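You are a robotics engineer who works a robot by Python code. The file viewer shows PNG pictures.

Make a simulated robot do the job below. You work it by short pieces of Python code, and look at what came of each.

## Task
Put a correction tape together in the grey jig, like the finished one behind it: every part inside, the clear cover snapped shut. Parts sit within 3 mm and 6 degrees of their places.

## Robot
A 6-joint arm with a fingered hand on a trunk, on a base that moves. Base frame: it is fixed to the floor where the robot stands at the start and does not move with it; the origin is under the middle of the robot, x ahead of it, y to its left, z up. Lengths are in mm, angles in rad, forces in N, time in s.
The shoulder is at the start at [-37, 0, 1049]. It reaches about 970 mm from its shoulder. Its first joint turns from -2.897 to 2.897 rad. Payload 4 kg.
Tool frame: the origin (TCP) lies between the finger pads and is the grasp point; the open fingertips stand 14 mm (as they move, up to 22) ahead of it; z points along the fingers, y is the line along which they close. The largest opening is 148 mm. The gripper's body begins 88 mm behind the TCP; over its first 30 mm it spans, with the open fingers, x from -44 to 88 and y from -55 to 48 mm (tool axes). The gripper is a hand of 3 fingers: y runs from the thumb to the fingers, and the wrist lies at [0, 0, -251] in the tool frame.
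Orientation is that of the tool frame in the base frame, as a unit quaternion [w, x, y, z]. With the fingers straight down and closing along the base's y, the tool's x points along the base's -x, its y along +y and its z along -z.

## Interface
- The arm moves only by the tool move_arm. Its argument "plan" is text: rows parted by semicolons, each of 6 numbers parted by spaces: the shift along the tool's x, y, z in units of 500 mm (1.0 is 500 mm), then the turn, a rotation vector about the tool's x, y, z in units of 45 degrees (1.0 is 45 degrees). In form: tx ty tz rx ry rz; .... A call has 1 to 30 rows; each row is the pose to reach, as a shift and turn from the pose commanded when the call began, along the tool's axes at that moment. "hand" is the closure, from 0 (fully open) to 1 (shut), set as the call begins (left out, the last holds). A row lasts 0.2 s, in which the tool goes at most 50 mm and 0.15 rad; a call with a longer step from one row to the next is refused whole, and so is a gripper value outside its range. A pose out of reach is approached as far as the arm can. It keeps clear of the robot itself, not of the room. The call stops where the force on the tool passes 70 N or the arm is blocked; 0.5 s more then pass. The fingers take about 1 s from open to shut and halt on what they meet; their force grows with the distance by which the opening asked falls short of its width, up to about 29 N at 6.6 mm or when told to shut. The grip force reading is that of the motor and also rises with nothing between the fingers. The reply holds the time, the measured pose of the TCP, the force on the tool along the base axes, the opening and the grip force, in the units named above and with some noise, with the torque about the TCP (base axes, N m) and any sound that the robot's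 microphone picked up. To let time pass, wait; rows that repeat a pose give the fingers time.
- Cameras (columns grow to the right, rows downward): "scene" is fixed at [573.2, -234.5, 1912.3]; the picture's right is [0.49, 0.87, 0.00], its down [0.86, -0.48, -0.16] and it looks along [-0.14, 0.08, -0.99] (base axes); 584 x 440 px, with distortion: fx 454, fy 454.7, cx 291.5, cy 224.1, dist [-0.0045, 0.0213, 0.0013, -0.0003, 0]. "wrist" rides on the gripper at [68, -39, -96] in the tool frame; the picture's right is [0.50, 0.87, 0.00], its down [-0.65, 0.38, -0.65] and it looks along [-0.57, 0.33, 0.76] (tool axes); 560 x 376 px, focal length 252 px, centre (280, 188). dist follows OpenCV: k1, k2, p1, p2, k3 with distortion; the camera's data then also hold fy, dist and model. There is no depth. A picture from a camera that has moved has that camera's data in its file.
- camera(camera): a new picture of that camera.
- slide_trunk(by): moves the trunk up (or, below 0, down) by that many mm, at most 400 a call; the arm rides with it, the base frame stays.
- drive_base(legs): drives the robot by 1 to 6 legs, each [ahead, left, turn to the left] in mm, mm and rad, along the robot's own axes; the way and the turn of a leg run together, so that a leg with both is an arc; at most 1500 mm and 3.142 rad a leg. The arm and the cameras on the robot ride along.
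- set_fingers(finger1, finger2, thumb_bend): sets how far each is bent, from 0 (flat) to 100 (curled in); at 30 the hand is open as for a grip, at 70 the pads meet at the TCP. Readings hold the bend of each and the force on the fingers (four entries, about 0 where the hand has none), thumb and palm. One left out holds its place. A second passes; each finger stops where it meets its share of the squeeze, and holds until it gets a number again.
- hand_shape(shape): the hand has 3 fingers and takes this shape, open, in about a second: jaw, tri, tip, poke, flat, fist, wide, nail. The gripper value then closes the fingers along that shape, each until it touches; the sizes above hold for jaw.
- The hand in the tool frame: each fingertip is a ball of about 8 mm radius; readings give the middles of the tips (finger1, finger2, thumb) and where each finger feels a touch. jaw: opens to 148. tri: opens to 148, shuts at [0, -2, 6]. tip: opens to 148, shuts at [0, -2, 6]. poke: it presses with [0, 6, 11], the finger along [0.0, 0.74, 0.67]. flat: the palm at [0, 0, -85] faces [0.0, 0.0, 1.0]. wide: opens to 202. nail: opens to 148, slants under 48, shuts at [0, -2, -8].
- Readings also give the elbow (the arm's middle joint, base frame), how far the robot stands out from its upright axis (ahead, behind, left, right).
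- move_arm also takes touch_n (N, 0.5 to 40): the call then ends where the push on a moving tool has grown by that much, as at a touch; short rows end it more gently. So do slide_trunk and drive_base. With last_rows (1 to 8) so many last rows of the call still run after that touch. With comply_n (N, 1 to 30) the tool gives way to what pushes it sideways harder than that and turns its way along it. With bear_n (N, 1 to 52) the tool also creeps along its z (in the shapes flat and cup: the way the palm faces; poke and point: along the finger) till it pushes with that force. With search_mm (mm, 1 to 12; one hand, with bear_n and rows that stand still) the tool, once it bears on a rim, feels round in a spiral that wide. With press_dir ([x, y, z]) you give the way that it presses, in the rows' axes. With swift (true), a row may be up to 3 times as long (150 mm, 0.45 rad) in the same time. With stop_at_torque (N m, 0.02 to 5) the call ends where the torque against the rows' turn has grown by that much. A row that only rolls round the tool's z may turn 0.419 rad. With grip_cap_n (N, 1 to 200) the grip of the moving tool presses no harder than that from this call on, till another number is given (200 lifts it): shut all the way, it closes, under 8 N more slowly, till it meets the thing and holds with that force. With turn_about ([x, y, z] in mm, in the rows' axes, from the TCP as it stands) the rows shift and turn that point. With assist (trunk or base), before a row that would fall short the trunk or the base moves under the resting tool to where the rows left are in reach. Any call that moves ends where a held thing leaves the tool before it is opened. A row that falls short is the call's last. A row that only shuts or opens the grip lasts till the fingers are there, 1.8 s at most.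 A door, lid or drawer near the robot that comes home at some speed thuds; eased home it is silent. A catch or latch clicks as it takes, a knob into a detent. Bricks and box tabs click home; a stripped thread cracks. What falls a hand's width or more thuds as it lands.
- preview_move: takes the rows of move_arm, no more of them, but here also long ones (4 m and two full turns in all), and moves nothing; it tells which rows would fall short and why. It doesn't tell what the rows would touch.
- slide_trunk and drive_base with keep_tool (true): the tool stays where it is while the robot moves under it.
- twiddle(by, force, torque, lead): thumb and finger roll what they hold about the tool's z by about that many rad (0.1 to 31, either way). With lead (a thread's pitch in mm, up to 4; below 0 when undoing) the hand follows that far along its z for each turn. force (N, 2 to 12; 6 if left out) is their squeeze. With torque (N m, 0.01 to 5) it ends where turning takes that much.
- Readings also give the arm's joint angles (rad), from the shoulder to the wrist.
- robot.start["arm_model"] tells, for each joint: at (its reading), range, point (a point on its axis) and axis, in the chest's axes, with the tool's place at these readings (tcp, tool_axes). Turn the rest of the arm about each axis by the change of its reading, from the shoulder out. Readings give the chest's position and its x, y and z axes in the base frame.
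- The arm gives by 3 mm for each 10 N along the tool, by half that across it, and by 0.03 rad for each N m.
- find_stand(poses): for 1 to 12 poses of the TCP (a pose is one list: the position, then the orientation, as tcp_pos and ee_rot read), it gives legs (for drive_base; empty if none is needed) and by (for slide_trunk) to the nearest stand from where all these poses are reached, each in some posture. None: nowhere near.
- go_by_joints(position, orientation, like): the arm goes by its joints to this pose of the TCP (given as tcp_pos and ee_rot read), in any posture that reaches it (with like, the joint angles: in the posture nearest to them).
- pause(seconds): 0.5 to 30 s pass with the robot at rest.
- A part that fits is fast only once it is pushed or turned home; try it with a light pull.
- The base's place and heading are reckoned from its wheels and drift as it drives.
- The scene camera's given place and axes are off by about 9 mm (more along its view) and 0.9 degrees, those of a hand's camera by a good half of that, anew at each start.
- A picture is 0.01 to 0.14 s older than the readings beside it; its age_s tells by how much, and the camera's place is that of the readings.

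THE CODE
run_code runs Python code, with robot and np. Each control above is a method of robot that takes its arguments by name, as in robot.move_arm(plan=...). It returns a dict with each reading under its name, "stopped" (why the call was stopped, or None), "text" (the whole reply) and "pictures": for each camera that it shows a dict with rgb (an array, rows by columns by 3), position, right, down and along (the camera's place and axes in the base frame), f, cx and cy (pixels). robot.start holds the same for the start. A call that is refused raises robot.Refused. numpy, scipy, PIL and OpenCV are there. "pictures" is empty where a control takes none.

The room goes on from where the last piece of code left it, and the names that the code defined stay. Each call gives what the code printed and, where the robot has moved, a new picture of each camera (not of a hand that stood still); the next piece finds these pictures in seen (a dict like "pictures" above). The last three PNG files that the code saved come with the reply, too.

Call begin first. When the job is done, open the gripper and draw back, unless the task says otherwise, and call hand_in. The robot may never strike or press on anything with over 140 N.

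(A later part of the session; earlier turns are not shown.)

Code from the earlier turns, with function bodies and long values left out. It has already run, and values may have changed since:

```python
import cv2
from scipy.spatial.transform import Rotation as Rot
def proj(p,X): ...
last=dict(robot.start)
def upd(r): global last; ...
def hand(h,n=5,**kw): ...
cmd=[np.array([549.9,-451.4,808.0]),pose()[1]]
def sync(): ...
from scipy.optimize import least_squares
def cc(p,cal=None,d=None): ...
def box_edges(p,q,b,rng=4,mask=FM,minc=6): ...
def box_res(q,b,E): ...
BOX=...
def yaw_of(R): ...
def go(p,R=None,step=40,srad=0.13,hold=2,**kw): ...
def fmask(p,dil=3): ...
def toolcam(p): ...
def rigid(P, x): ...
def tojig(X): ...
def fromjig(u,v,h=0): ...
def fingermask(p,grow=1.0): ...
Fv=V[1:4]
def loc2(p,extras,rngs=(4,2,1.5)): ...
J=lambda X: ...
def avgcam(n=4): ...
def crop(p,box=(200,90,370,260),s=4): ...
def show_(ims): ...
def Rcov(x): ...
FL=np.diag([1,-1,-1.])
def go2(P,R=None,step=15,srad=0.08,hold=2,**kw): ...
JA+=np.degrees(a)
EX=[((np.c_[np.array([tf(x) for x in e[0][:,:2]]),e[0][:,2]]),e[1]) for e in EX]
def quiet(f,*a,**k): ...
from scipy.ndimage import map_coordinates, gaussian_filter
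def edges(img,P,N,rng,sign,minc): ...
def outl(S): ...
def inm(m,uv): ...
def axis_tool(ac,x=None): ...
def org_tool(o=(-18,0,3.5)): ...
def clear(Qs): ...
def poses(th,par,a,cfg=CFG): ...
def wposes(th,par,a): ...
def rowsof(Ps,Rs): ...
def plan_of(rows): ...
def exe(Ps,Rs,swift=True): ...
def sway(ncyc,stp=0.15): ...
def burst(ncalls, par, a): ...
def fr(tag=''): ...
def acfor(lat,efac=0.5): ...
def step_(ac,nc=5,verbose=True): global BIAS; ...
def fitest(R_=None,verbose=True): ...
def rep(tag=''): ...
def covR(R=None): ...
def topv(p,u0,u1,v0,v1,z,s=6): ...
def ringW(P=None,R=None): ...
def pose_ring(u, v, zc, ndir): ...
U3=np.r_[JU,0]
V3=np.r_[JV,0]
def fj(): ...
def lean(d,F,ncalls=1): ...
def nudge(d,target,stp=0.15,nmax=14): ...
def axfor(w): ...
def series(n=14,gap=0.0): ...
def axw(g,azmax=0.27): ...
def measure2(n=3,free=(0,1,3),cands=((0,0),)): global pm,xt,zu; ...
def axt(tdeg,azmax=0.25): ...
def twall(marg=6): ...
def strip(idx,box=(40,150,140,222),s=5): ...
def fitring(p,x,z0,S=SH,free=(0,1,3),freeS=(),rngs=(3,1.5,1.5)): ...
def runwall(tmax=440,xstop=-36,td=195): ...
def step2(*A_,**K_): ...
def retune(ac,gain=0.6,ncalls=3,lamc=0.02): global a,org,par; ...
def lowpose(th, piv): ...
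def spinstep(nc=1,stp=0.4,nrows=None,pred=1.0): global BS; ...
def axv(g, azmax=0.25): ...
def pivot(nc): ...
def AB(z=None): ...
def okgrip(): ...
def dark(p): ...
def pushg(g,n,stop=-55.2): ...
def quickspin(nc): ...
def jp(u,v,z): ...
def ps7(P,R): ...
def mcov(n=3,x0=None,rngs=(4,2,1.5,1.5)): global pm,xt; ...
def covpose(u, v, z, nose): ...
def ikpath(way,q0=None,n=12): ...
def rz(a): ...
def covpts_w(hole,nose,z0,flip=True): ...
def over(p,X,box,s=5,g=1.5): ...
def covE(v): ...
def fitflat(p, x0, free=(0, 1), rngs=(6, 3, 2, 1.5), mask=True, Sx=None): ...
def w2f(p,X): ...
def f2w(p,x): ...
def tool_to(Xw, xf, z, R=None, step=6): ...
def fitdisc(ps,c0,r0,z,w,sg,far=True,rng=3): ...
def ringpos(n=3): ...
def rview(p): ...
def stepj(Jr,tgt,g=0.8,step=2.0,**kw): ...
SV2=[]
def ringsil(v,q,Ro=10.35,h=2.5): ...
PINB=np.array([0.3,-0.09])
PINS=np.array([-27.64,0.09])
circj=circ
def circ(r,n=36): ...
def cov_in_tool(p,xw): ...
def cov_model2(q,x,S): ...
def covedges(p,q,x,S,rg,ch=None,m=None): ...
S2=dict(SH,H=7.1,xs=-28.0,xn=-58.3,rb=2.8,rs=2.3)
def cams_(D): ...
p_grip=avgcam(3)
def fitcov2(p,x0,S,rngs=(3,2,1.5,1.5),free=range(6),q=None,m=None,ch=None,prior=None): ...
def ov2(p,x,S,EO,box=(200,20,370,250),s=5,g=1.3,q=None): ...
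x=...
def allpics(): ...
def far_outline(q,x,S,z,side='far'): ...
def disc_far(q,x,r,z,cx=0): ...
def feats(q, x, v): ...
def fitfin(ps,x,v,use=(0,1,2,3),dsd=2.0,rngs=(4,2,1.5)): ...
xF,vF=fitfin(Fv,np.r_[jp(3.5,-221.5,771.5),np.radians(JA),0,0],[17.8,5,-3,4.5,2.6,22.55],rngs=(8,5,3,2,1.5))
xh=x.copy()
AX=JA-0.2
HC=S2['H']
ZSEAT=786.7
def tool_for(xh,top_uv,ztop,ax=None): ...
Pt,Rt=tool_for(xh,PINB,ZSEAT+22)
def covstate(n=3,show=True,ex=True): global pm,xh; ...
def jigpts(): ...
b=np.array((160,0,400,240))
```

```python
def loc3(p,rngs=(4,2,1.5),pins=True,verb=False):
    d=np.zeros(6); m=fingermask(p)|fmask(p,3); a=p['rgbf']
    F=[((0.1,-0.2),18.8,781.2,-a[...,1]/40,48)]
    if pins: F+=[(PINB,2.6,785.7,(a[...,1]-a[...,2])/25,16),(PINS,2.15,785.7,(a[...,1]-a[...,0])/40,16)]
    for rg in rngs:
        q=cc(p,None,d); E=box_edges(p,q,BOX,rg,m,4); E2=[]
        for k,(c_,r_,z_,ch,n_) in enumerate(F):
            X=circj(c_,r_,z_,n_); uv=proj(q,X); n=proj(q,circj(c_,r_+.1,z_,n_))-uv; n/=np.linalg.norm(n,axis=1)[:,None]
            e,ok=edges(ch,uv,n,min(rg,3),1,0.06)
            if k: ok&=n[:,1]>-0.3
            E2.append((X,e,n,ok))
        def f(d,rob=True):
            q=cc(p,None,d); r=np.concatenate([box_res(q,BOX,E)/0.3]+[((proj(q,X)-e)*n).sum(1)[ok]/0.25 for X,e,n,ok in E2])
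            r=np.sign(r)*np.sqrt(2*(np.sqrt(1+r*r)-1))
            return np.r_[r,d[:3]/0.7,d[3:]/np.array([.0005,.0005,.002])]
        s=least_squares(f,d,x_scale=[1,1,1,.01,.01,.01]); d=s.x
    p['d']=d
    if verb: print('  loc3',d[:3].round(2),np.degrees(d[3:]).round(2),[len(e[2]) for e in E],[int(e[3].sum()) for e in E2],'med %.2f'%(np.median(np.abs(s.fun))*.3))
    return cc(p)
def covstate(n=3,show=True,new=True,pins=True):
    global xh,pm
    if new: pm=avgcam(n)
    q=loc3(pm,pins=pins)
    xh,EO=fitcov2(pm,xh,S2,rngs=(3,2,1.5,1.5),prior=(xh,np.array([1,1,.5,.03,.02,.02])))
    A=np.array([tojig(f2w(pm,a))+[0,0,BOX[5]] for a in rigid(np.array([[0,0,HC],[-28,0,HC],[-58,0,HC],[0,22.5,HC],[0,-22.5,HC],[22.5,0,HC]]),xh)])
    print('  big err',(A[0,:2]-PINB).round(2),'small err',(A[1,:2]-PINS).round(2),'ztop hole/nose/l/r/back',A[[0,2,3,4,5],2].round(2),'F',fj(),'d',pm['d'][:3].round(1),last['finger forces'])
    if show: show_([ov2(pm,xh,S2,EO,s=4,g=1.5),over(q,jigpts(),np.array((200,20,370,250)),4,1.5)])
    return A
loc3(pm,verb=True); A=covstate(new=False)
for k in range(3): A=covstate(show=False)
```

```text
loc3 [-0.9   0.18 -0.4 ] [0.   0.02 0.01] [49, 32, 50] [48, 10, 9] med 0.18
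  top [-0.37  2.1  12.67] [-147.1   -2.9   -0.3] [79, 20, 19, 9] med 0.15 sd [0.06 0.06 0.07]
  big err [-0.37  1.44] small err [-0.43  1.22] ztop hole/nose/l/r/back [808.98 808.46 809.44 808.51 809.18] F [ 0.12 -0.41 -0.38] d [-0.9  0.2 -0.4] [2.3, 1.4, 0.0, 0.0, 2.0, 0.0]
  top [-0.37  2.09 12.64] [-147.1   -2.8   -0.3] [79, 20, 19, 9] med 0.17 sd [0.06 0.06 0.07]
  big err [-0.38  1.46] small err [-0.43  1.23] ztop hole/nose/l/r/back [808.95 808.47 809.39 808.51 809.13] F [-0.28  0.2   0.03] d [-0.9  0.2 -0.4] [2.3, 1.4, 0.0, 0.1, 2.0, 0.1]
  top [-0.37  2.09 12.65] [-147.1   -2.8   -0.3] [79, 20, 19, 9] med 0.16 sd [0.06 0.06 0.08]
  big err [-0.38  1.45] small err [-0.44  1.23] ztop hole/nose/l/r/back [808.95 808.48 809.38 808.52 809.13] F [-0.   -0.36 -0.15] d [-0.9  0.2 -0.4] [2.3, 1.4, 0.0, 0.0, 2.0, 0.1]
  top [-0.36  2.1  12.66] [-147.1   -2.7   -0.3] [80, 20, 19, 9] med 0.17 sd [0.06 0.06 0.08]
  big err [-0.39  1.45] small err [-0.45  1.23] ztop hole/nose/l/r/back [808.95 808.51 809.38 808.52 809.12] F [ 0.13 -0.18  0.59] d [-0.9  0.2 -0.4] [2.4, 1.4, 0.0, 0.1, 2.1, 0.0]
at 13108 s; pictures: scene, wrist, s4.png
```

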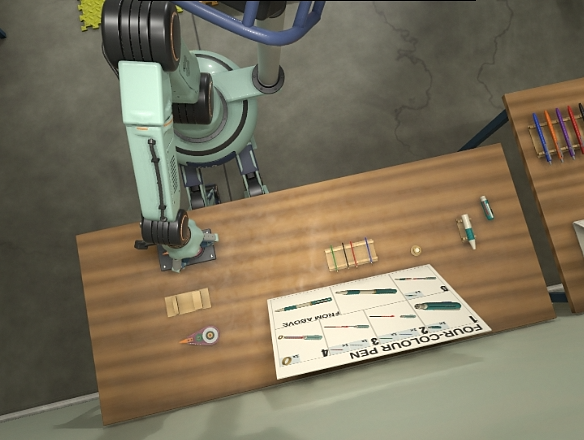

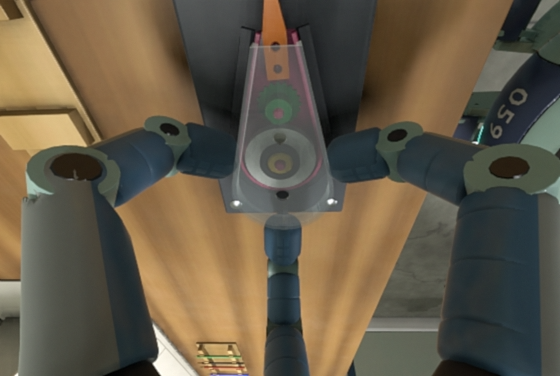

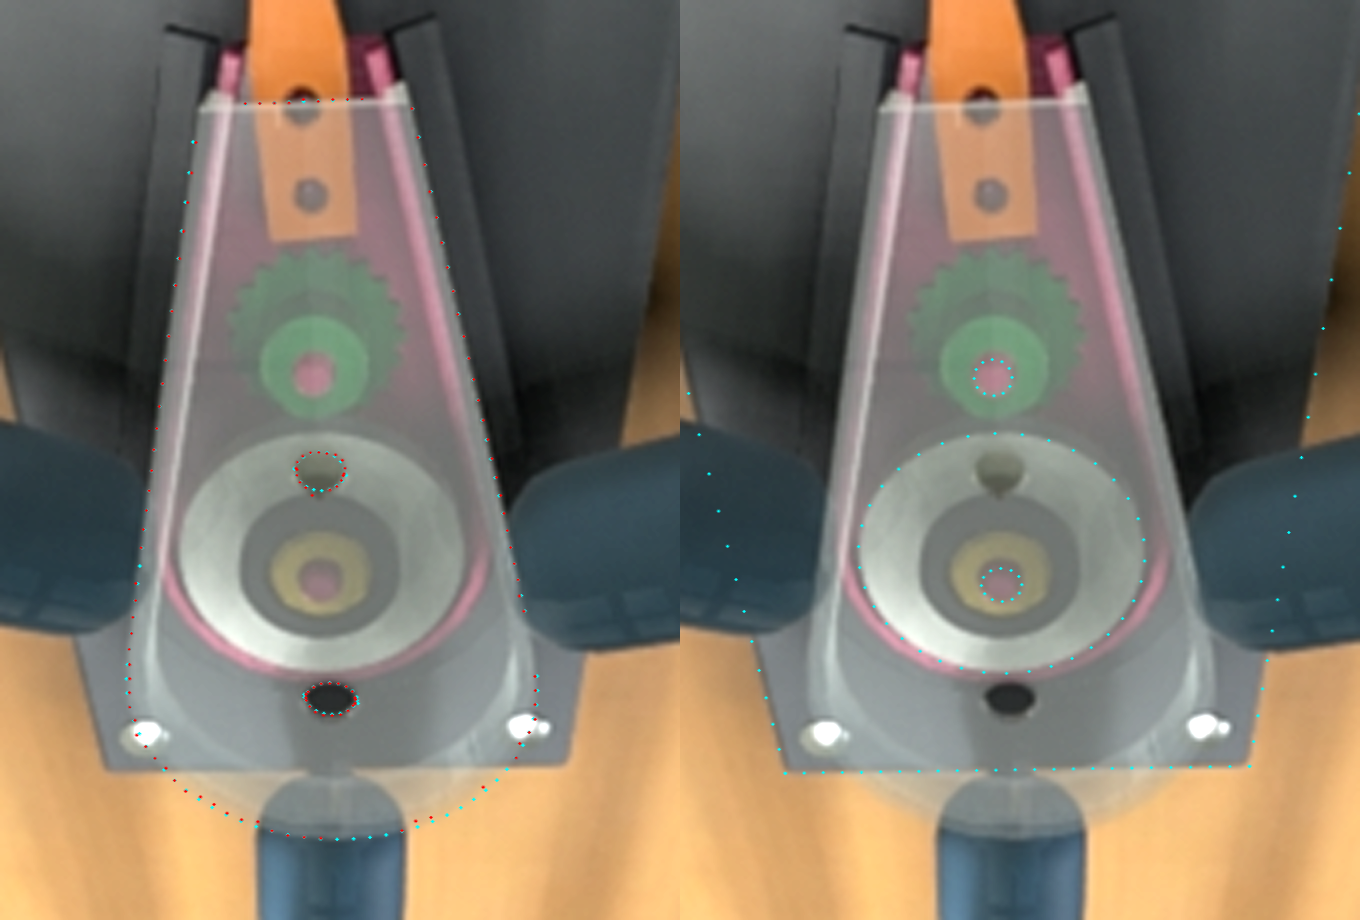

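```python
def covstep(A,ztop,g=1.0,gr=0.8,gt=0.0,touch=None,step=1.0):
    # rotate about the big hole, then shift
    e=0.5*((A[0,:2]-PINB)+(A[1,:2]-PINS)); 
    ang=np.degrees(np.arctan2(*(A[0]-A[2])[1::-1])); dy=-(ang-(AX-JA))*gr
    roll=(A[3,2]-A[4,2])/45.; pitch=(A[5,2]-A[2,2])/80.5
    Rd=Rot.from_rotvec(np.radians(dy)*np.array([0,0,1.])-gt*roll*U3+gt*pitch*V3).as_matrix()
    c=jp(*(0.5*(A[0,:2]+A[1,:2])),A[0,2]); T=pm['tcp']
    dP=(Rd@(T-c)+c-T)-g*(e[0]*U3+e[1]*V3)+[0,0,0 if ztop is None else ztop-A[0,2]]
    kw={} if touch is None else dict(touch_n=touch,soft=True)
    c0=cmd[0]+dP; R0=Rd@cmd[1]
    go2(c0,R0,step=step,srad=0.02,hold=3,**kw)
    if last['stopped']: print('STOP',last['stopped'][:60],last['ft_force'])
A=covstate(show=False)
covstep(A,803,gt=0.7); A=covstate(show=False)
covstep(A,797.5,gt=0.5); A=covstate(show=False)
covstep(A,796,g=0.7,gr=0.5); A=covstate()
```

```text
top [-0.39  2.1  12.64] [-147.1   -3.    -0.3] [78, 20, 19, 9] med 0.16 sd [0.06 0.06 0.07]
  big err [-0.36  1.44] small err [-0.42  1.22] ztop hole/nose/l/r/back [808.93 808.39 809.44 808.43 809.15] F [ 0.01 -0.13 -0.05] d [-0.9  0.2 -0.4] [2.3, 1.4, 0.0, 0.1, 1.9, 0.1]
  top [-0.41  1.62 12.3 ] [-147.5   -0.7    0.5] [76, 17, 17, 9] med 0.20 sd [0.06 0.05 0.09]
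  big err [0.04 0.29] small err [-0.02  0.49] ztop hole/nose/l/r/back [803.33 804.02 802.62 804.04 803.06] F [ 0.06  0.08 -0.24] d [ 0.4  0.2 -0.6] [2.0, 1.2, 0.0, 0.1, 1.8, 0.0]
  top [-0.3   1.55 12.22] [-147.    -0.3   -0.5] [83, 19, 19, 9] med 0.16 sd [0.06 0.04 0.08]
  big err [0.21 0.43] small err [0.15 0.16] ztop hole/nose/l/r/back [797.8  798.88 797.48 798.13 797.39] F [ 0.14 -0.21 -0.22] d [ 0.3 -0.4 -0.5] [2.2, 1.1, 0.0, 0.1, 2.0, 0.0]
  top [-0.4   1.42 12.13] [-147.4   -0.5    0.2] [75, 13, 19, 9] med 0.13 sd [0.05 0.04 0.06]
  big err [0.36 0.49] small err [0.3  0.41] ztop hole/nose/l/r/back [796.07 796.52 795.65 796.49 795.9 ] F [-0.03  0.16  0.22] d [-0.1  0.6 -0.1] [2.0, 1.7, 0.0, 0.1, 1.7, 0.0]
at 13115 s; pictures: scene, wrist, s5.png
```

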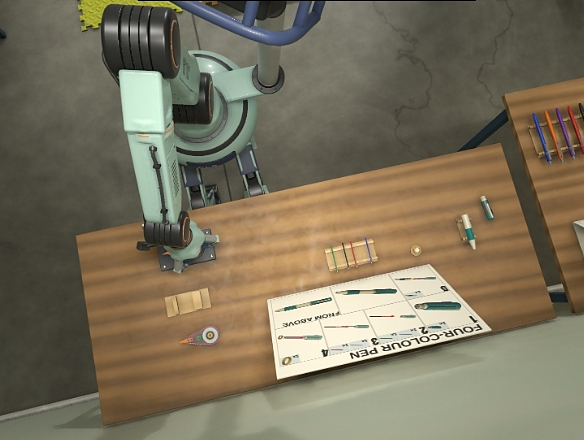

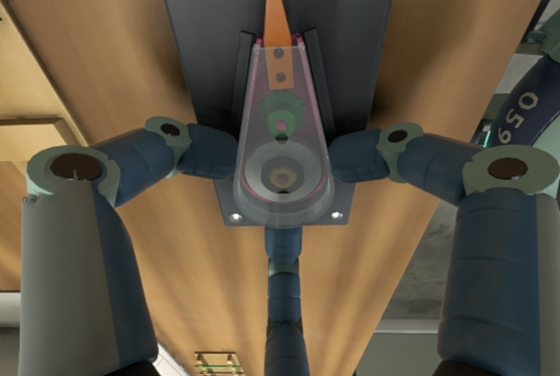

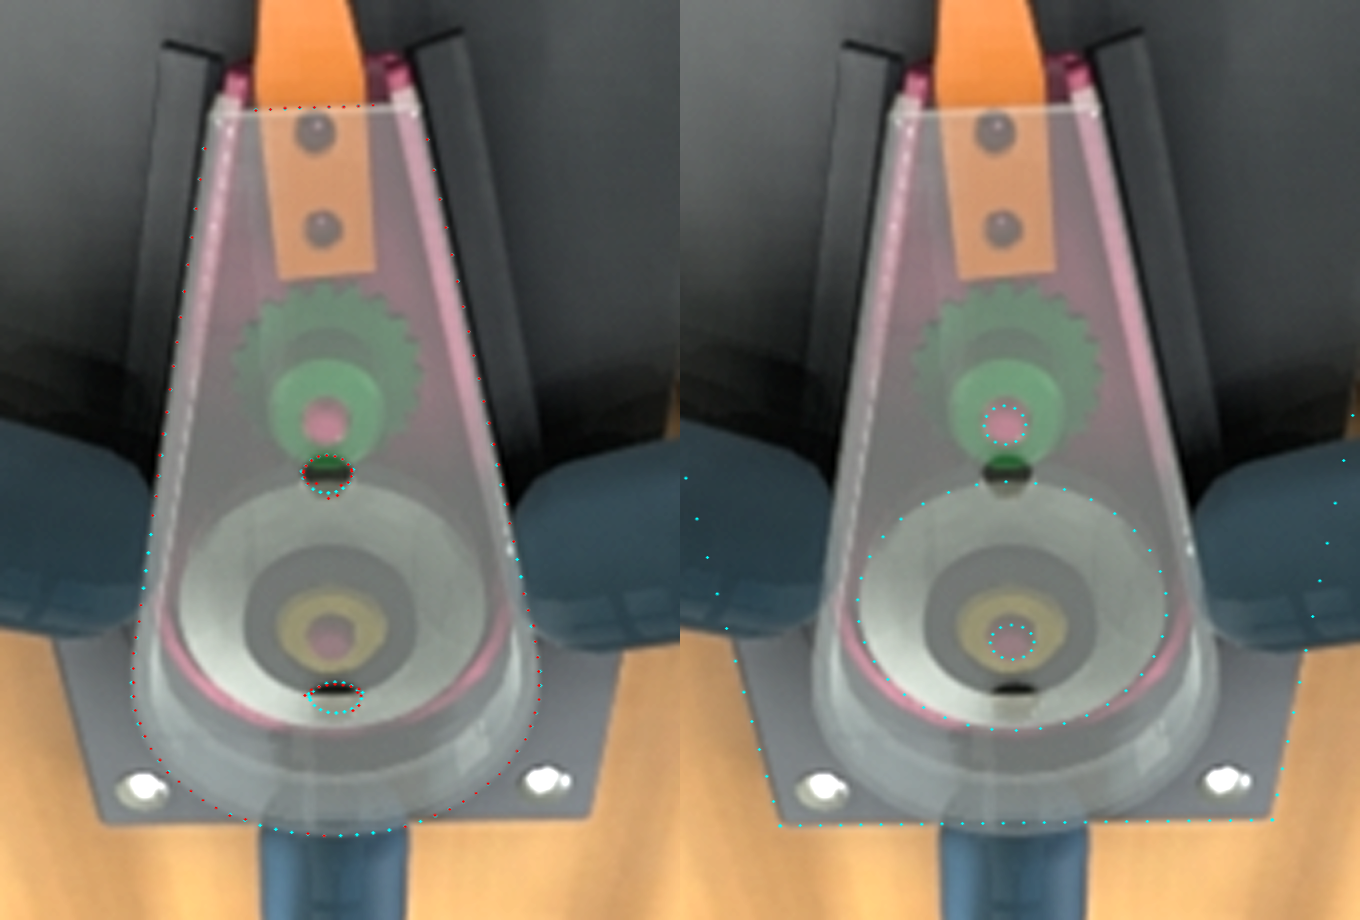

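```python
_ce=covedges
USEH=[True]
def covedges(p,q,x,S,rg,ch=None,m=None):
    E,n,ok,kd=_ce(p,q,x,S,rg,ch,m)
    if not USEH[0]: ok=ok&((kd==0)|(kd==3))
    return E,n,ok,kd
USEH[0]=False; A=covstate(new=False,show=False)
for z in (794,792.3,790.7,789.5):
    covstep(A,z,g=0.7,gr=0.5,touch=1.5,step=0.6); st=last['stopped']; A=covstate(show=False)
    if st or fj()[2]>0.8 or np.abs(A[:2,:2]-np.array([PINB,PINS])).max()>1.2: break
A=covstate(new=False)
```

```text
top [-0.41  1.42 12.08] [-147.5   -0.6    0.2] [76, 0, 0, 9] med 0.10 sd [0.06 0.04 0.08]
  big err [0.36 0.48] small err [0.3 0.4] ztop hole/nose/l/r/back [796.02 796.39 795.62 796.43 795.88] F [-0.03  0.16  0.22] d [-0.1  0.6 -0.1] [2.0, 1.7, 0.0, 0.1, 1.7, 0.0]
  top [-0.01  2.16 12.21] [-148.9   -3.5    1.7] [65, 0, 0, 8] med 0.21 sd [0.09 0.06 0.11]
  big err [-0.74 -1.28] small err [-0.77 -0.68] ztop hole/nose/l/r/back [793.92 791.5  794.17 793.66 794.85] F [ 0.08 -0.04 -0.21] d [ 0.6  1.  -0.7] [2.7, 1.9, 0.1, 0.0, 2.2, 0.0]
  top [-0.02  2.16 12.19] [-148.9   -3.5    1.8] [65, 0, 0, 8] med 0.19 sd [0.09 0.06 0.11]
  big err [-0.73 -1.28] small err [-0.76 -0.67] ztop hole/nose/l/r/back [793.9  791.42 794.15 793.65 794.86] F [ 0.08 -0.04 -0.21] d [ 0.6  1.  -0.7] [2.7, 1.9, 0.1, 0.0, 2.2, 0.0]
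at 13117 s; pictures: scene, wrist, s6.png
```

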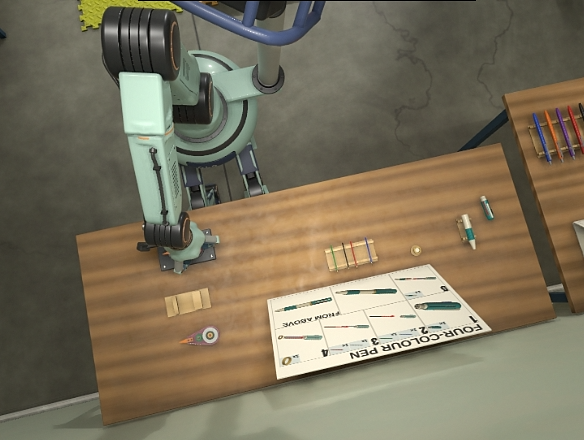

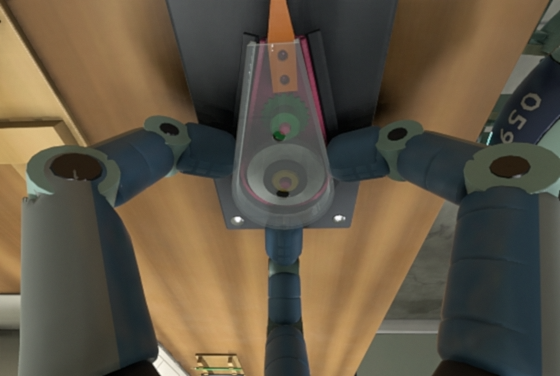

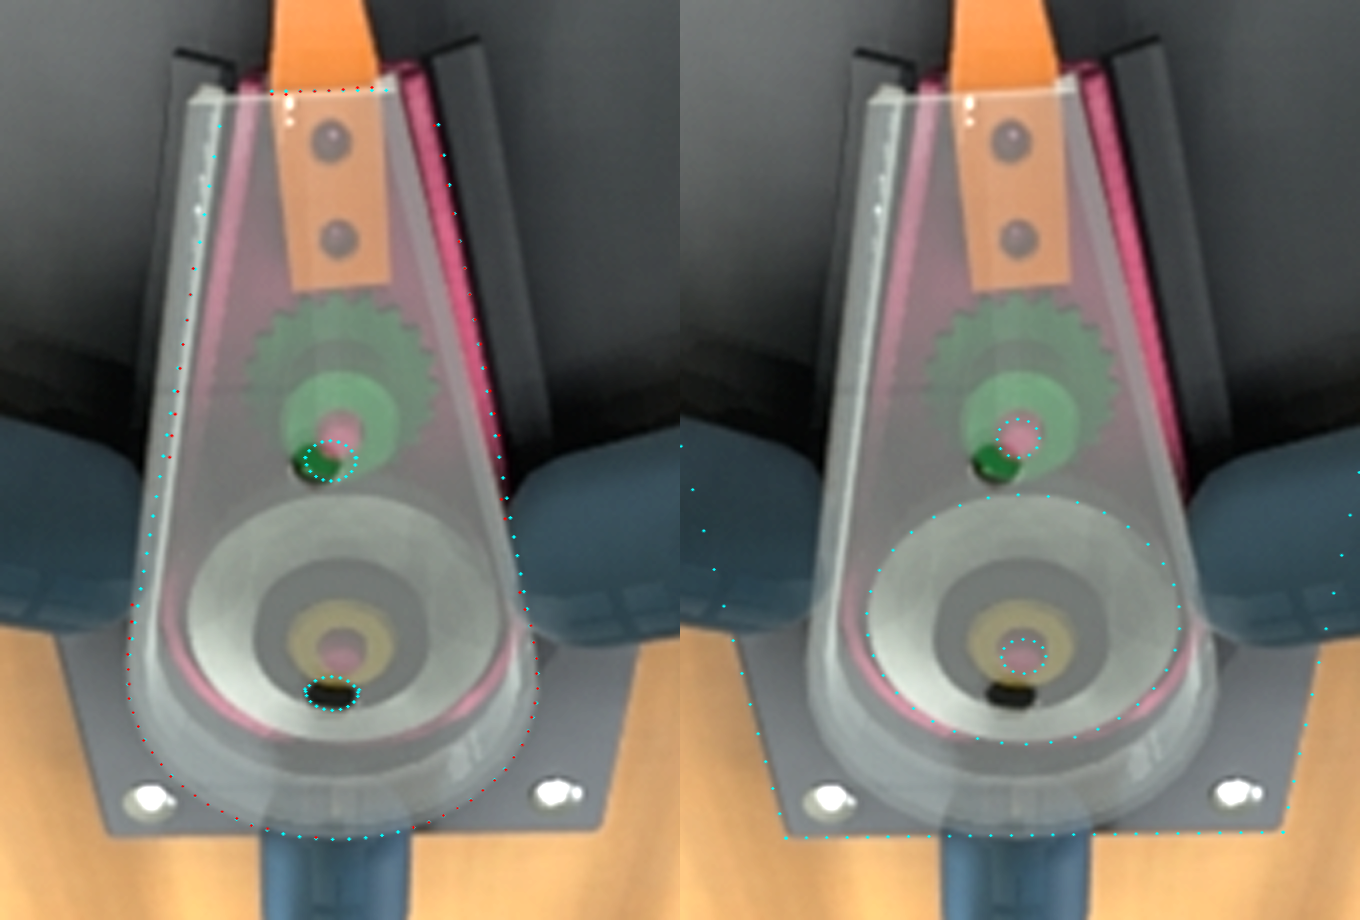

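```python
def covedges(p,q,x,S,rg,ch=None,m=None):
    uv,n,kd=cov_model2(q,x,S); a=p['rgbf']; ch=(a[...,1]*0.5+a.min(2)*0.5)/40.
    hole=(kd==1)|(kd==2); E,ok=edges(ch,uv,n*np.where(hole,1,-1)[:,None],rg,1,0.08)
    E3,ok3=edges(a[...,2]/40.,uv,-n,rg,1,0.08); E[kd==3]=E3[kd==3]; ok[kd==3]=ok3[kd==3]
    ok&=~inm(fmask(p,3) if m is None else m,uv)
    if not USEH[0]: ok&=~hole
    return E,n,ok,kd
def covscore(p,x):
    uv,n,kd=cov_model2(toolcam(p),x,S2); a=p['rgbf']; ch=(a[...,1]*0.5+a.min(2)*0.5); s=lambda U:map_coordinates(ch,[U[:,1],U[:,0]],order=1,mode='nearest')
    g=np.clip(s(uv-1.0*n)-s(uv+1.0*n),-25,40); return g[(kd==0)].sum()
def track(p,x):
    best=max(((covscore(p,xx),i,xx) for i,xx in enumerate(x+np.array([-np.sin(x[3])*dv,np.cos(x[3])*dv,0,np.radians(dy),0,0]) for dy in np.arange(-5,5.1,0.5) for dv in (-1,-.5,0,.5,1))),key=lambda t:t[0])[2]
    pr=best.copy(); pr[2]=XH0[2]; pr[4:]=XH0[4:]
    return fitcov2(p,best,S2,rngs=(2,1.5,1.5),prior=(pr,np.array([1,1,.3,.03,.015,.015])))
XH0=np.array([-0.4,1.4,3.1,np.radians(-147.4),np.radians(-1),0.0])
def covstate(n=2,show=True,new=True,pins=False):
    global xh,pm
    if new: pm=avgcam(n)
    q=loc3(pm,pins=pins)
    xh,EO=track(pm,xh)
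    A=np.array([tojig(f2w(pm,a))+[0,0,BOX[5]] for a in rigid(np.array([[0,0,HC],[-28,0,HC],[-58,0,HC],[0,22.5,HC],[0,-22.5,HC],[22.5,0,HC]]),xh)])
    print('  big err',(A[0,:2]-PINB).round(2),'small err',(A[1,:2]-PINS).round(2),'nose v %.1f'%A[2,1],'ztop hole/nose/l/r/back',A[[0,2,3,4,5],2].round(2),'F',fj(),last['finger forces'])
    if show: show_([ov2(pm,xh,S2,EO,s=4,g=1.5),over(q,jigpts(),np.array((200,20,370,250)),4,1.5)])
    return A
xh=XH0.copy(); A=covstate(new=False)
```

```text
top [ 0.37  2.53 12.35] [-146.2   -4.2    2. ] [79, 0, 0, 1] med 0.15 sd [0.06 0.05 0.09]
  big err [-1.24 -1.39] small err [-1.25 -2.07] nose v -2.5 ztop hole/nose/l/r/back [794.07 790.97 794.46 793.68 795.27] F [ 0.08 -0.04 -0.21] [2.7, 1.9, 0.1, 0.0, 2.2, 0.0]
at 13117 s; pictures: s0.png
```

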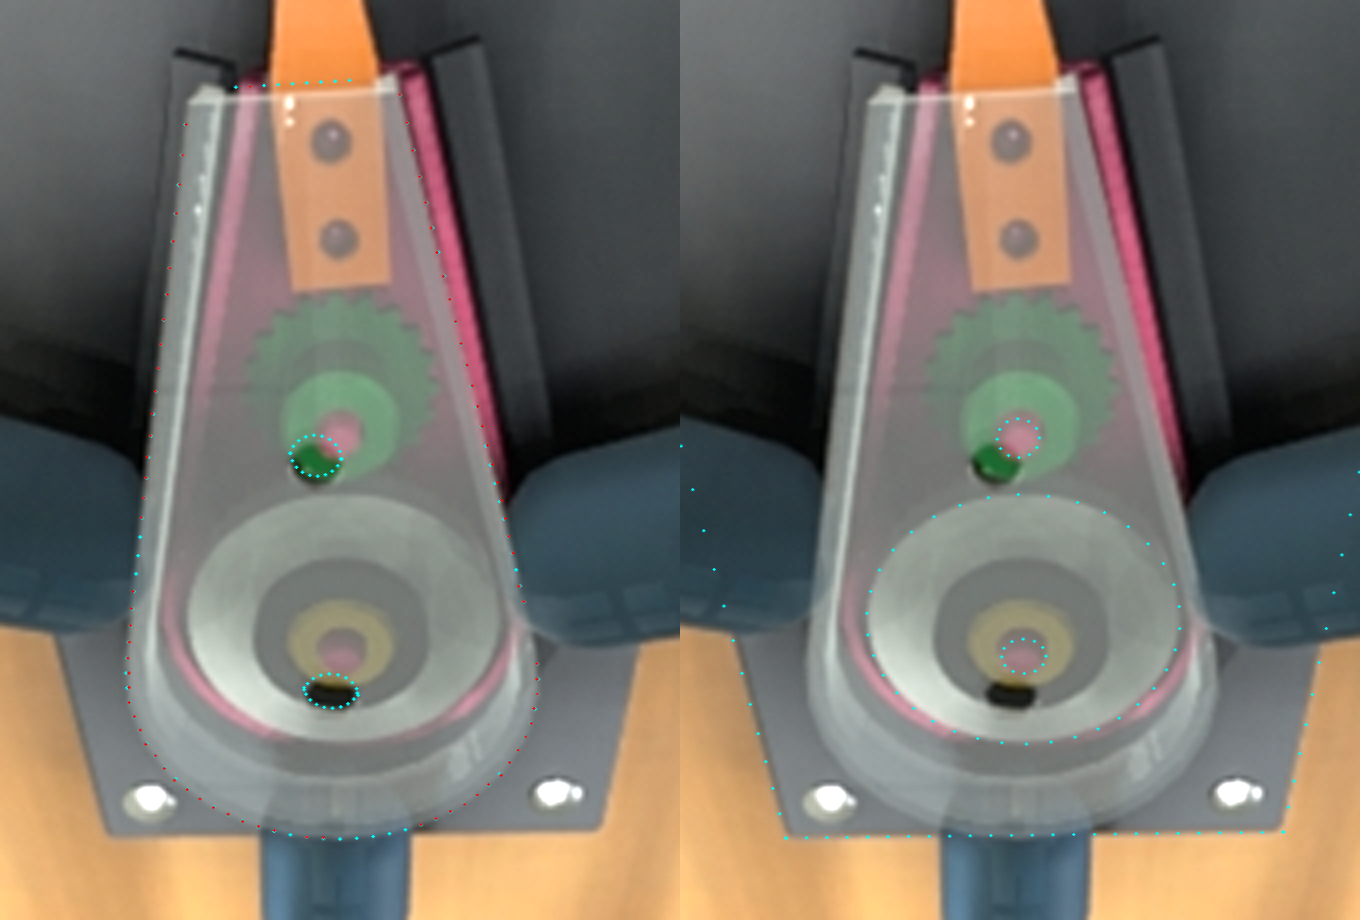

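```python
NOFF=[0.85]
def covedges(p,q,x,S,rg,ch=None,m=None):
    uv,n,kd=cov_model2(q,x,S); a=p['rgbf']; ch=(a[...,1]*0.5+a.min(2)*0.5)/40.
    hole=(kd==1)|(kd==2); E,ok=edges(ch,uv,n*np.where(hole,1,-1)[:,None],rg,1,0.08)
    Eh,okh=edges(a.min(2)/40.,uv,n,rg,1,0.5); E[hole]=Eh[hole]; ok[hole]=okh[hole]
    k=kd==3; s=np.arange(-5,5.01,0.25); U=uv[k][:,None]+s[None,:,None]*n[k][:,None]
    v=map_coordinates(a.min(2),[U[...,1],U[...,0]],order=3,mode='nearest'); rd=2*v[:,6:-6]-v[:,12:]-v[:,:-12]; rd=np.minimum(v[:,6:-6]-v[:,12:],v[:,6:-6]-v[:,:-12])*0.5+rd*0.25
    prof=np.median(rd,0); j=int(np.clip(prof.argmax(),1,len(prof)-2)); y0,y1,y2=prof[j-1:j+2]; off=s[6:-6][j]+0.25*np.clip(0.5*(y0-y2)/min(y0-2*y1+y2,-1e-6),-1,1)
    E[k]=uv[k]+(off+NOFF[0])*n[k]; ok[k]=y1>3
    ok&=~inm(fmask(p,3) if m is None else m,uv)
    if not USEH[0]: ok&=~hole
    return E,n,ok,kd
USEH[0]=True
for pp,x0 in ((p_grip,np.array([-0.68,1.07,3.31,np.radians(-147.3),-.03,.01])),):
    E,n,ok,kd=covedges(pp,toolcam(pp),x0,S2,2); E0,_,ok0,_=_ce(pp,toolcam(pp),x0,S2,2); print('nose diff',((E0-E)*n).sum(1)[kd==3].round(2))
xh=XH0.copy(); A=covstate(new=False)
```

```text
nose diff [-0.07  0.05  0.13  0.32  0.29  0.16  0.13 -0.02  0.1 ]
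  top [-0.02  2.32 12.55] [-146.3   -3.2    0.5] [78, 20, 19, 9] med 0.15 sd [0.05 0.04 0.07]
  big err [-0.79 -1.41] small err [-0.84 -2.05] nose v -2.4 ztop hole/nose/l/r/back [794.26 792.99 794.67 793.86 794.76] F [ 0.08 -0.04 -0.21] [2.7, 1.9, 0.1, 0.0, 2.2, 0.0]
at 13117 s; pictures: s1.png
```

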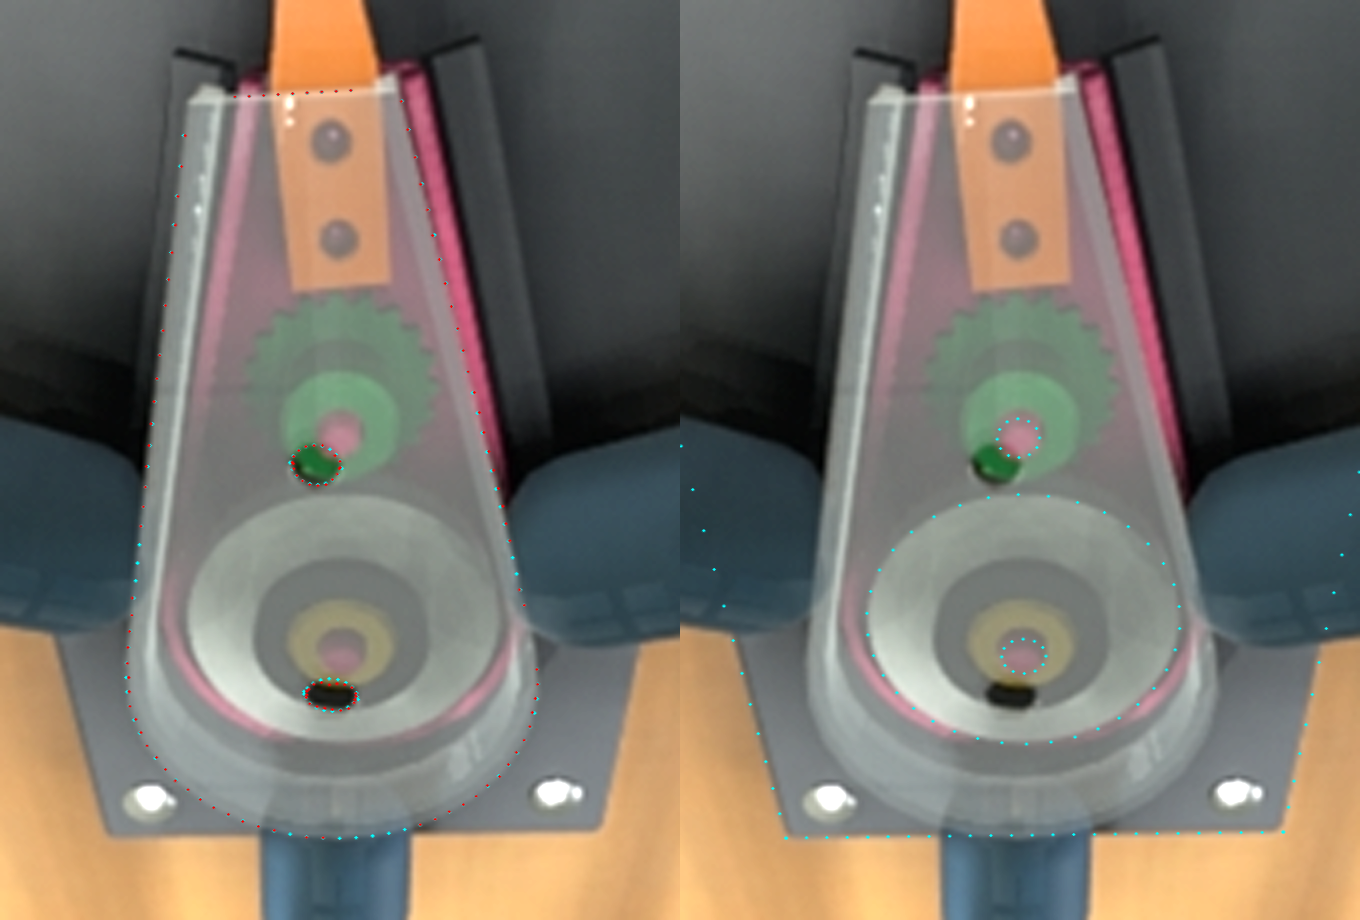

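```python
NOFF[0]=0.97
def errs(A): return np.array([A[0,:2]-PINB,A[1,:2]-PINS])
A=covstate(show=False)
for k in range(8):
    e=errs(A); ok=np.abs(e).max()<0.7 and abs(A[2,1]-0.1)<0.8
    if ok and A[0,2]<791.2: break
    z=max(790.3,A[0,2]-2.2) if ok else None
    covstep(A,z,g=0.7,gr=0.4,touch=1.5,step=0.6); st=last['stopped']; A=covstate(show=False)
    if st or fj()[2]>0.9: break
A=covstate(new=False)
```

```text
top [-0.14  2.05 12.13] [-147.1   -1.6    1. ] [81, 19, 16, 9] med 0.17 sd [0.06 0.04 0.07]
  big err [-0.56 -1.26] small err [-0.61 -1.5 ] nose v -1.5 ztop hole/nose/l/r/back [793.83 793.04 793.58 794.07 794.13] F [-0.15  0.07  0.16] [2.2, 1.6, 0.1, 0.0, 1.9, 0.1]
  top [-0.11  2.09 12.24] [-147.3   -1.4    0.8] [77, 19, 17, 9] med 0.14 sd [0.05 0.04 0.07]
  big err [-0.44 -0.32] small err [-0.5  -0.23] nose v 0.1 ztop hole/nose/l/r/back [793.95 793.41 793.71 794.19 794.16] F [-0.17  0.21  0.01] [2.2, 1.6, 0.0, 0.0, 1.9, 0.0]
  top [-0.08  2.1  12.25] [-147.4   -1.4    0.7] [74, 19, 12, 9] med 0.13 sd [0.06 0.04 0.07]
  big err [-0.13 -0.41] small err [-0.19 -0.29] nose v 0.1 ztop hole/nose/l/r/back [791.3  790.77 791.04 791.55 791.5 ] F [ 0.03  0.15 -0.05] [2.2, 1.5, 0.0, 0.0, 2.0, 0.0]
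  top [-0.84  2.3  12.12] [-147.9   -2.3   -1.2] [74, 20, 16, 9] med 0.15 sd [0.06 0.05 0.07]
  big err [0.63 0.  ] small err [0.57 0.12] nose v 0.5 ztop hole/nose/l/r/back [790.16 790.71 790.6  789.73 789.95] F [-0.01 -0.22 -0.07] [2.6, 1.4, 0.0, 0.0, 2.2, 0.0]
  top [-0.85  2.3  12.12] [-147.9   -2.3   -1.2] [74, 20, 15, 9] med 0.15 sd [0.06 0.05 0.07]
  big err [ 0.63 -0.  ] small err [0.57 0.12] nose v 0.5 ztop hole/nose/l/r/back [790.17 790.72 790.61 789.72 789.95] F [-0.01 -0.22 -0.07] [2.6, 1.4, 0.0, 0.0, 2.2, 0.0]
at 13123 s; pictures: scene, wrist, s2.png
```

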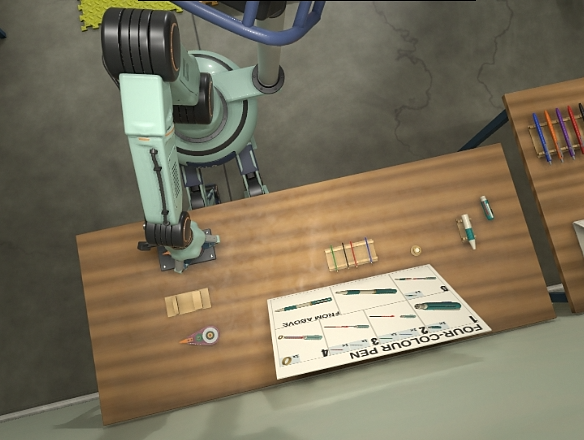

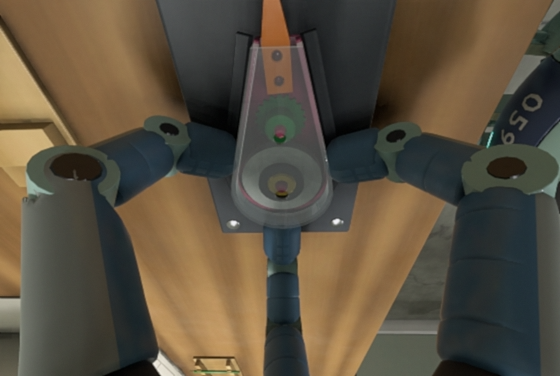

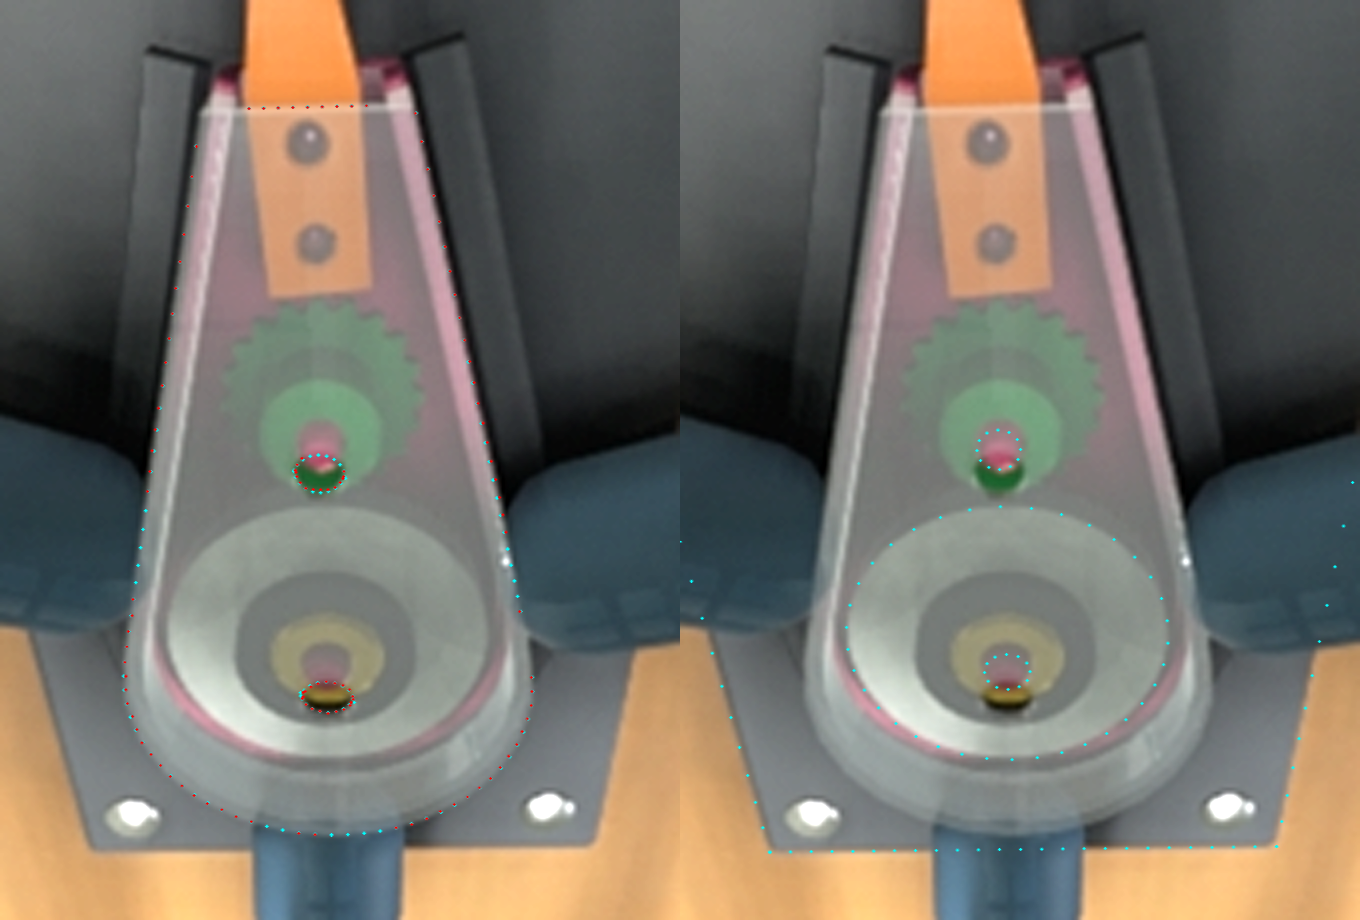

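```python
for k in range(8):
    e=errs(A); ok=np.abs(e).max()<0.33
    if ok and A[0,2]<788.7: break
    z=max(788.2,A[0,2]-1.2) if np.abs(e).max()<0.9 else None
    covstep(A,z,g=0.7,gr=0.4,touch=1.5,step=0.5); st=last['stopped']; A=covstate(show=False)
    if st or fj()[2]>0.9: break
A=covstate(new=False)
```

```text
SOUND ['heard: snap']
  top [-0.91  2.65  9.54] [-149.2   -1.3    0.1] [70, 16, 11, 9] med 0.11 sd [0.05 0.04 0.07]
  big err [-0.02 -0.32] small err [-0.07  0.37] nose v 1.4 ztop hole/nose/l/r/back [786.83 786.8  786.69 786.96 786.84] F [-0.18  0.09  0.67] [1.2, 0.1, 0.0, 0.1, 1.3, 0.1]
  top [-0.74  2.86  8.51] [-149.7   -1.2    0.1] [72, 17, 12, 9] med 0.11 sd [0.06 0.04 0.07]
  big err [-0.62 -0.56] small err [-0.67  0.18] nose v 1.2 ztop hole/nose/l/r/back [786.9  786.94 786.77 787.03 786.88] F [ 0.05 -0.14  0.8 ] [2.4, 0.9, 0.0, 0.0, 2.2, 0.1]
  top [-0.95  2.61  8.2 ] [-149.8   -1.2    0. ] [68, 16, 8, 9] med 0.10 sd [0.06 0.04 0.07]
  big err [-0.93 -0.26] small err [-0.98  0.27] nose v 1.1 ztop hole/nose/l/r/back [787.75 787.86 787.56 787.93 787.7 ] F [-0.25  0.22 -0.32] [1.9, 1.0, 0.0, 0.0, 1.9, 0.0]
STOP stopped in row 3: the force on the tool changed by as much a [1.5, 0.6, -0.1]
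  top [-0.61  3.04  7.32] [-150.3   -1.2    0.1] [69, 16, 6, 9] med 0.09 sd [0.05 0.04 0.07]
  big err [-0.47 -0.09] small err [-0.52  0.47] nose v 1.3 ztop hole/nose/l/r/back [786.9  786.84 786.71 787.09 786.92] F [-0.03 -0.3   0.22] [2.0, 1.1, 0.0, 0.0, 2.1, 0.0]
  top [-0.6   3.04  7.32] [-150.3   -1.2    0.1] [69, 16, 6, 9] med 0.09 sd [0.05 0.04 0.07]
  big err [-0.47 -0.09] small err [-0.52  0.47] nose v 1.3 ztop hole/nose/l/r/back [786.9  786.85 786.71 787.09 786.92] F [-0.03 -0.3   0.22] [2.0, 1.1, 0.0, 0.0, 2.1, 0.0]
at 13131 s; pictures: scene, wrist, s3.png
```

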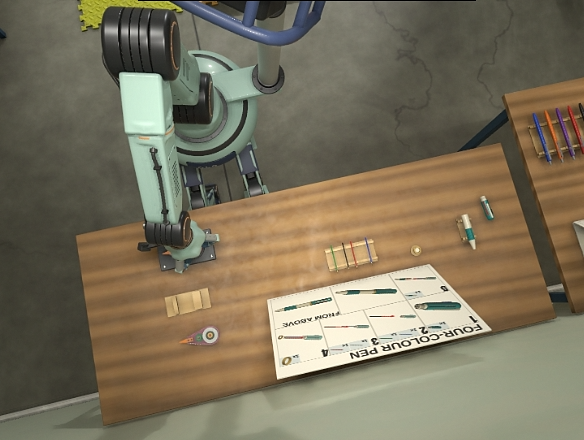

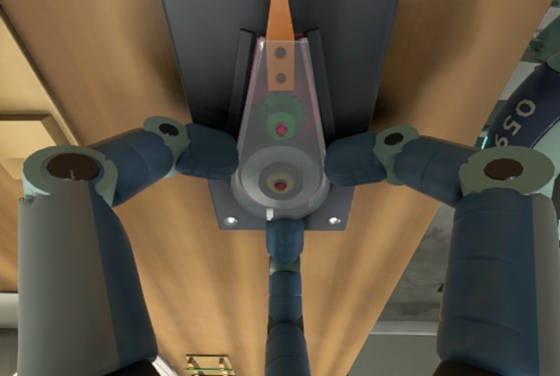

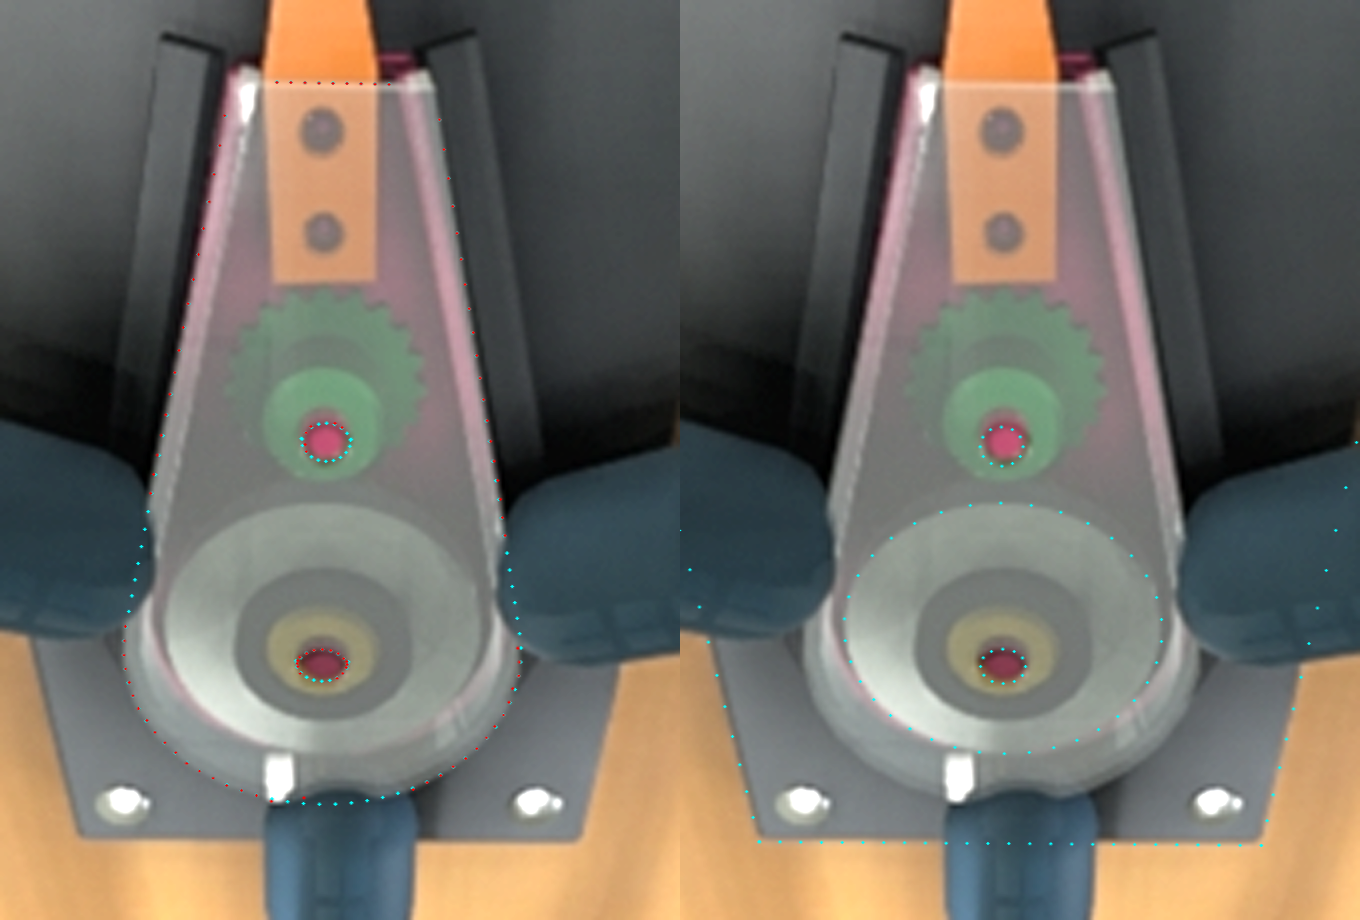

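```python
r=hand(0.62,7); print(r['fingertips'],r['finger forces'],r['mean force'],[l for l in r['text'].split('\n') if 'heard' in l])
sync(); p0=cmd[0].copy()
go2(p0+[0,0,22],step=2,hold=2); hand(0.0,5)
c=fromjig(-12,0); SV3=[]; ims=[]
go([c[0],c[1],812],125)
for y in (70,-20,-107):
    go([c[0],c[1],812],y); go([c[0],c[1],803],y); p=avgcam(4); q=loc3(p,pins=False,verb=True); SV3.append(p)
    uv=proj(q,jp(-20,0,780))[0]; b=(int(uv[0]-90),max(0,int(uv[1]-80)),int(uv[0]+90),max(0,int(uv[1]-80))+160)
    ims.append(np.clip(crop(p,b,4)*1.3,0,255).astype(np.uint8))
    go([c[0],c[1],812],y)
show_(ims)
xJ,vJ=fitfin(SV3,np.r_[jp(.0,-.1,781.2),np.radians(JA-1),0,0],[18.9,6,-4,4.7,2.4,22.45],dsd=0.3,rngs=(3,2,1.5))
print('finished:',vF.round(2))
```

```text
[[30.7, 17.6, -2.8], [-30.8, 18.9, -3.3], [0.0, -35.9, -3.1]] [0.0, 0.0, 0.0, 0.1, 0.0, 0.0] [-0.09, 0.14, 0.54] []
  loc3 [-0.42  0.02 -0.29] [ 0.06 -0.03 -0.06] [69, 40, 73, 37] [48] med 0.20
  loc3 [-0.11 -0.67  0.39] [ 0.08 -0.01  0.18] [32, 70, 36, 68] [48] med 0.12
  loc3 [-0.09 -0.23  0.36] [ 0.08 -0.05  0.07] [65, 49, 70, 36] [48] med 0.17
[  0.5  -0.2 780.7] -1.43 rspool,top,rim,pin,rpin,R [18.73  6.39 -3.16  5.31  2.34 22.37] [[48, 51, 29, 48], [48, 36, 16, 48], [48, 39, 21, 48]] [[-0.3, -0.0, 0.1], [0.0, 0.0, -0.4], [0.2, -0.0, 0.1]] med 0.24
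finished: [18.94  6.04 -4.08  4.8   2.39 22.45]
at 13153 s; pictures: scene, wrist, s4.png, s5.png
```

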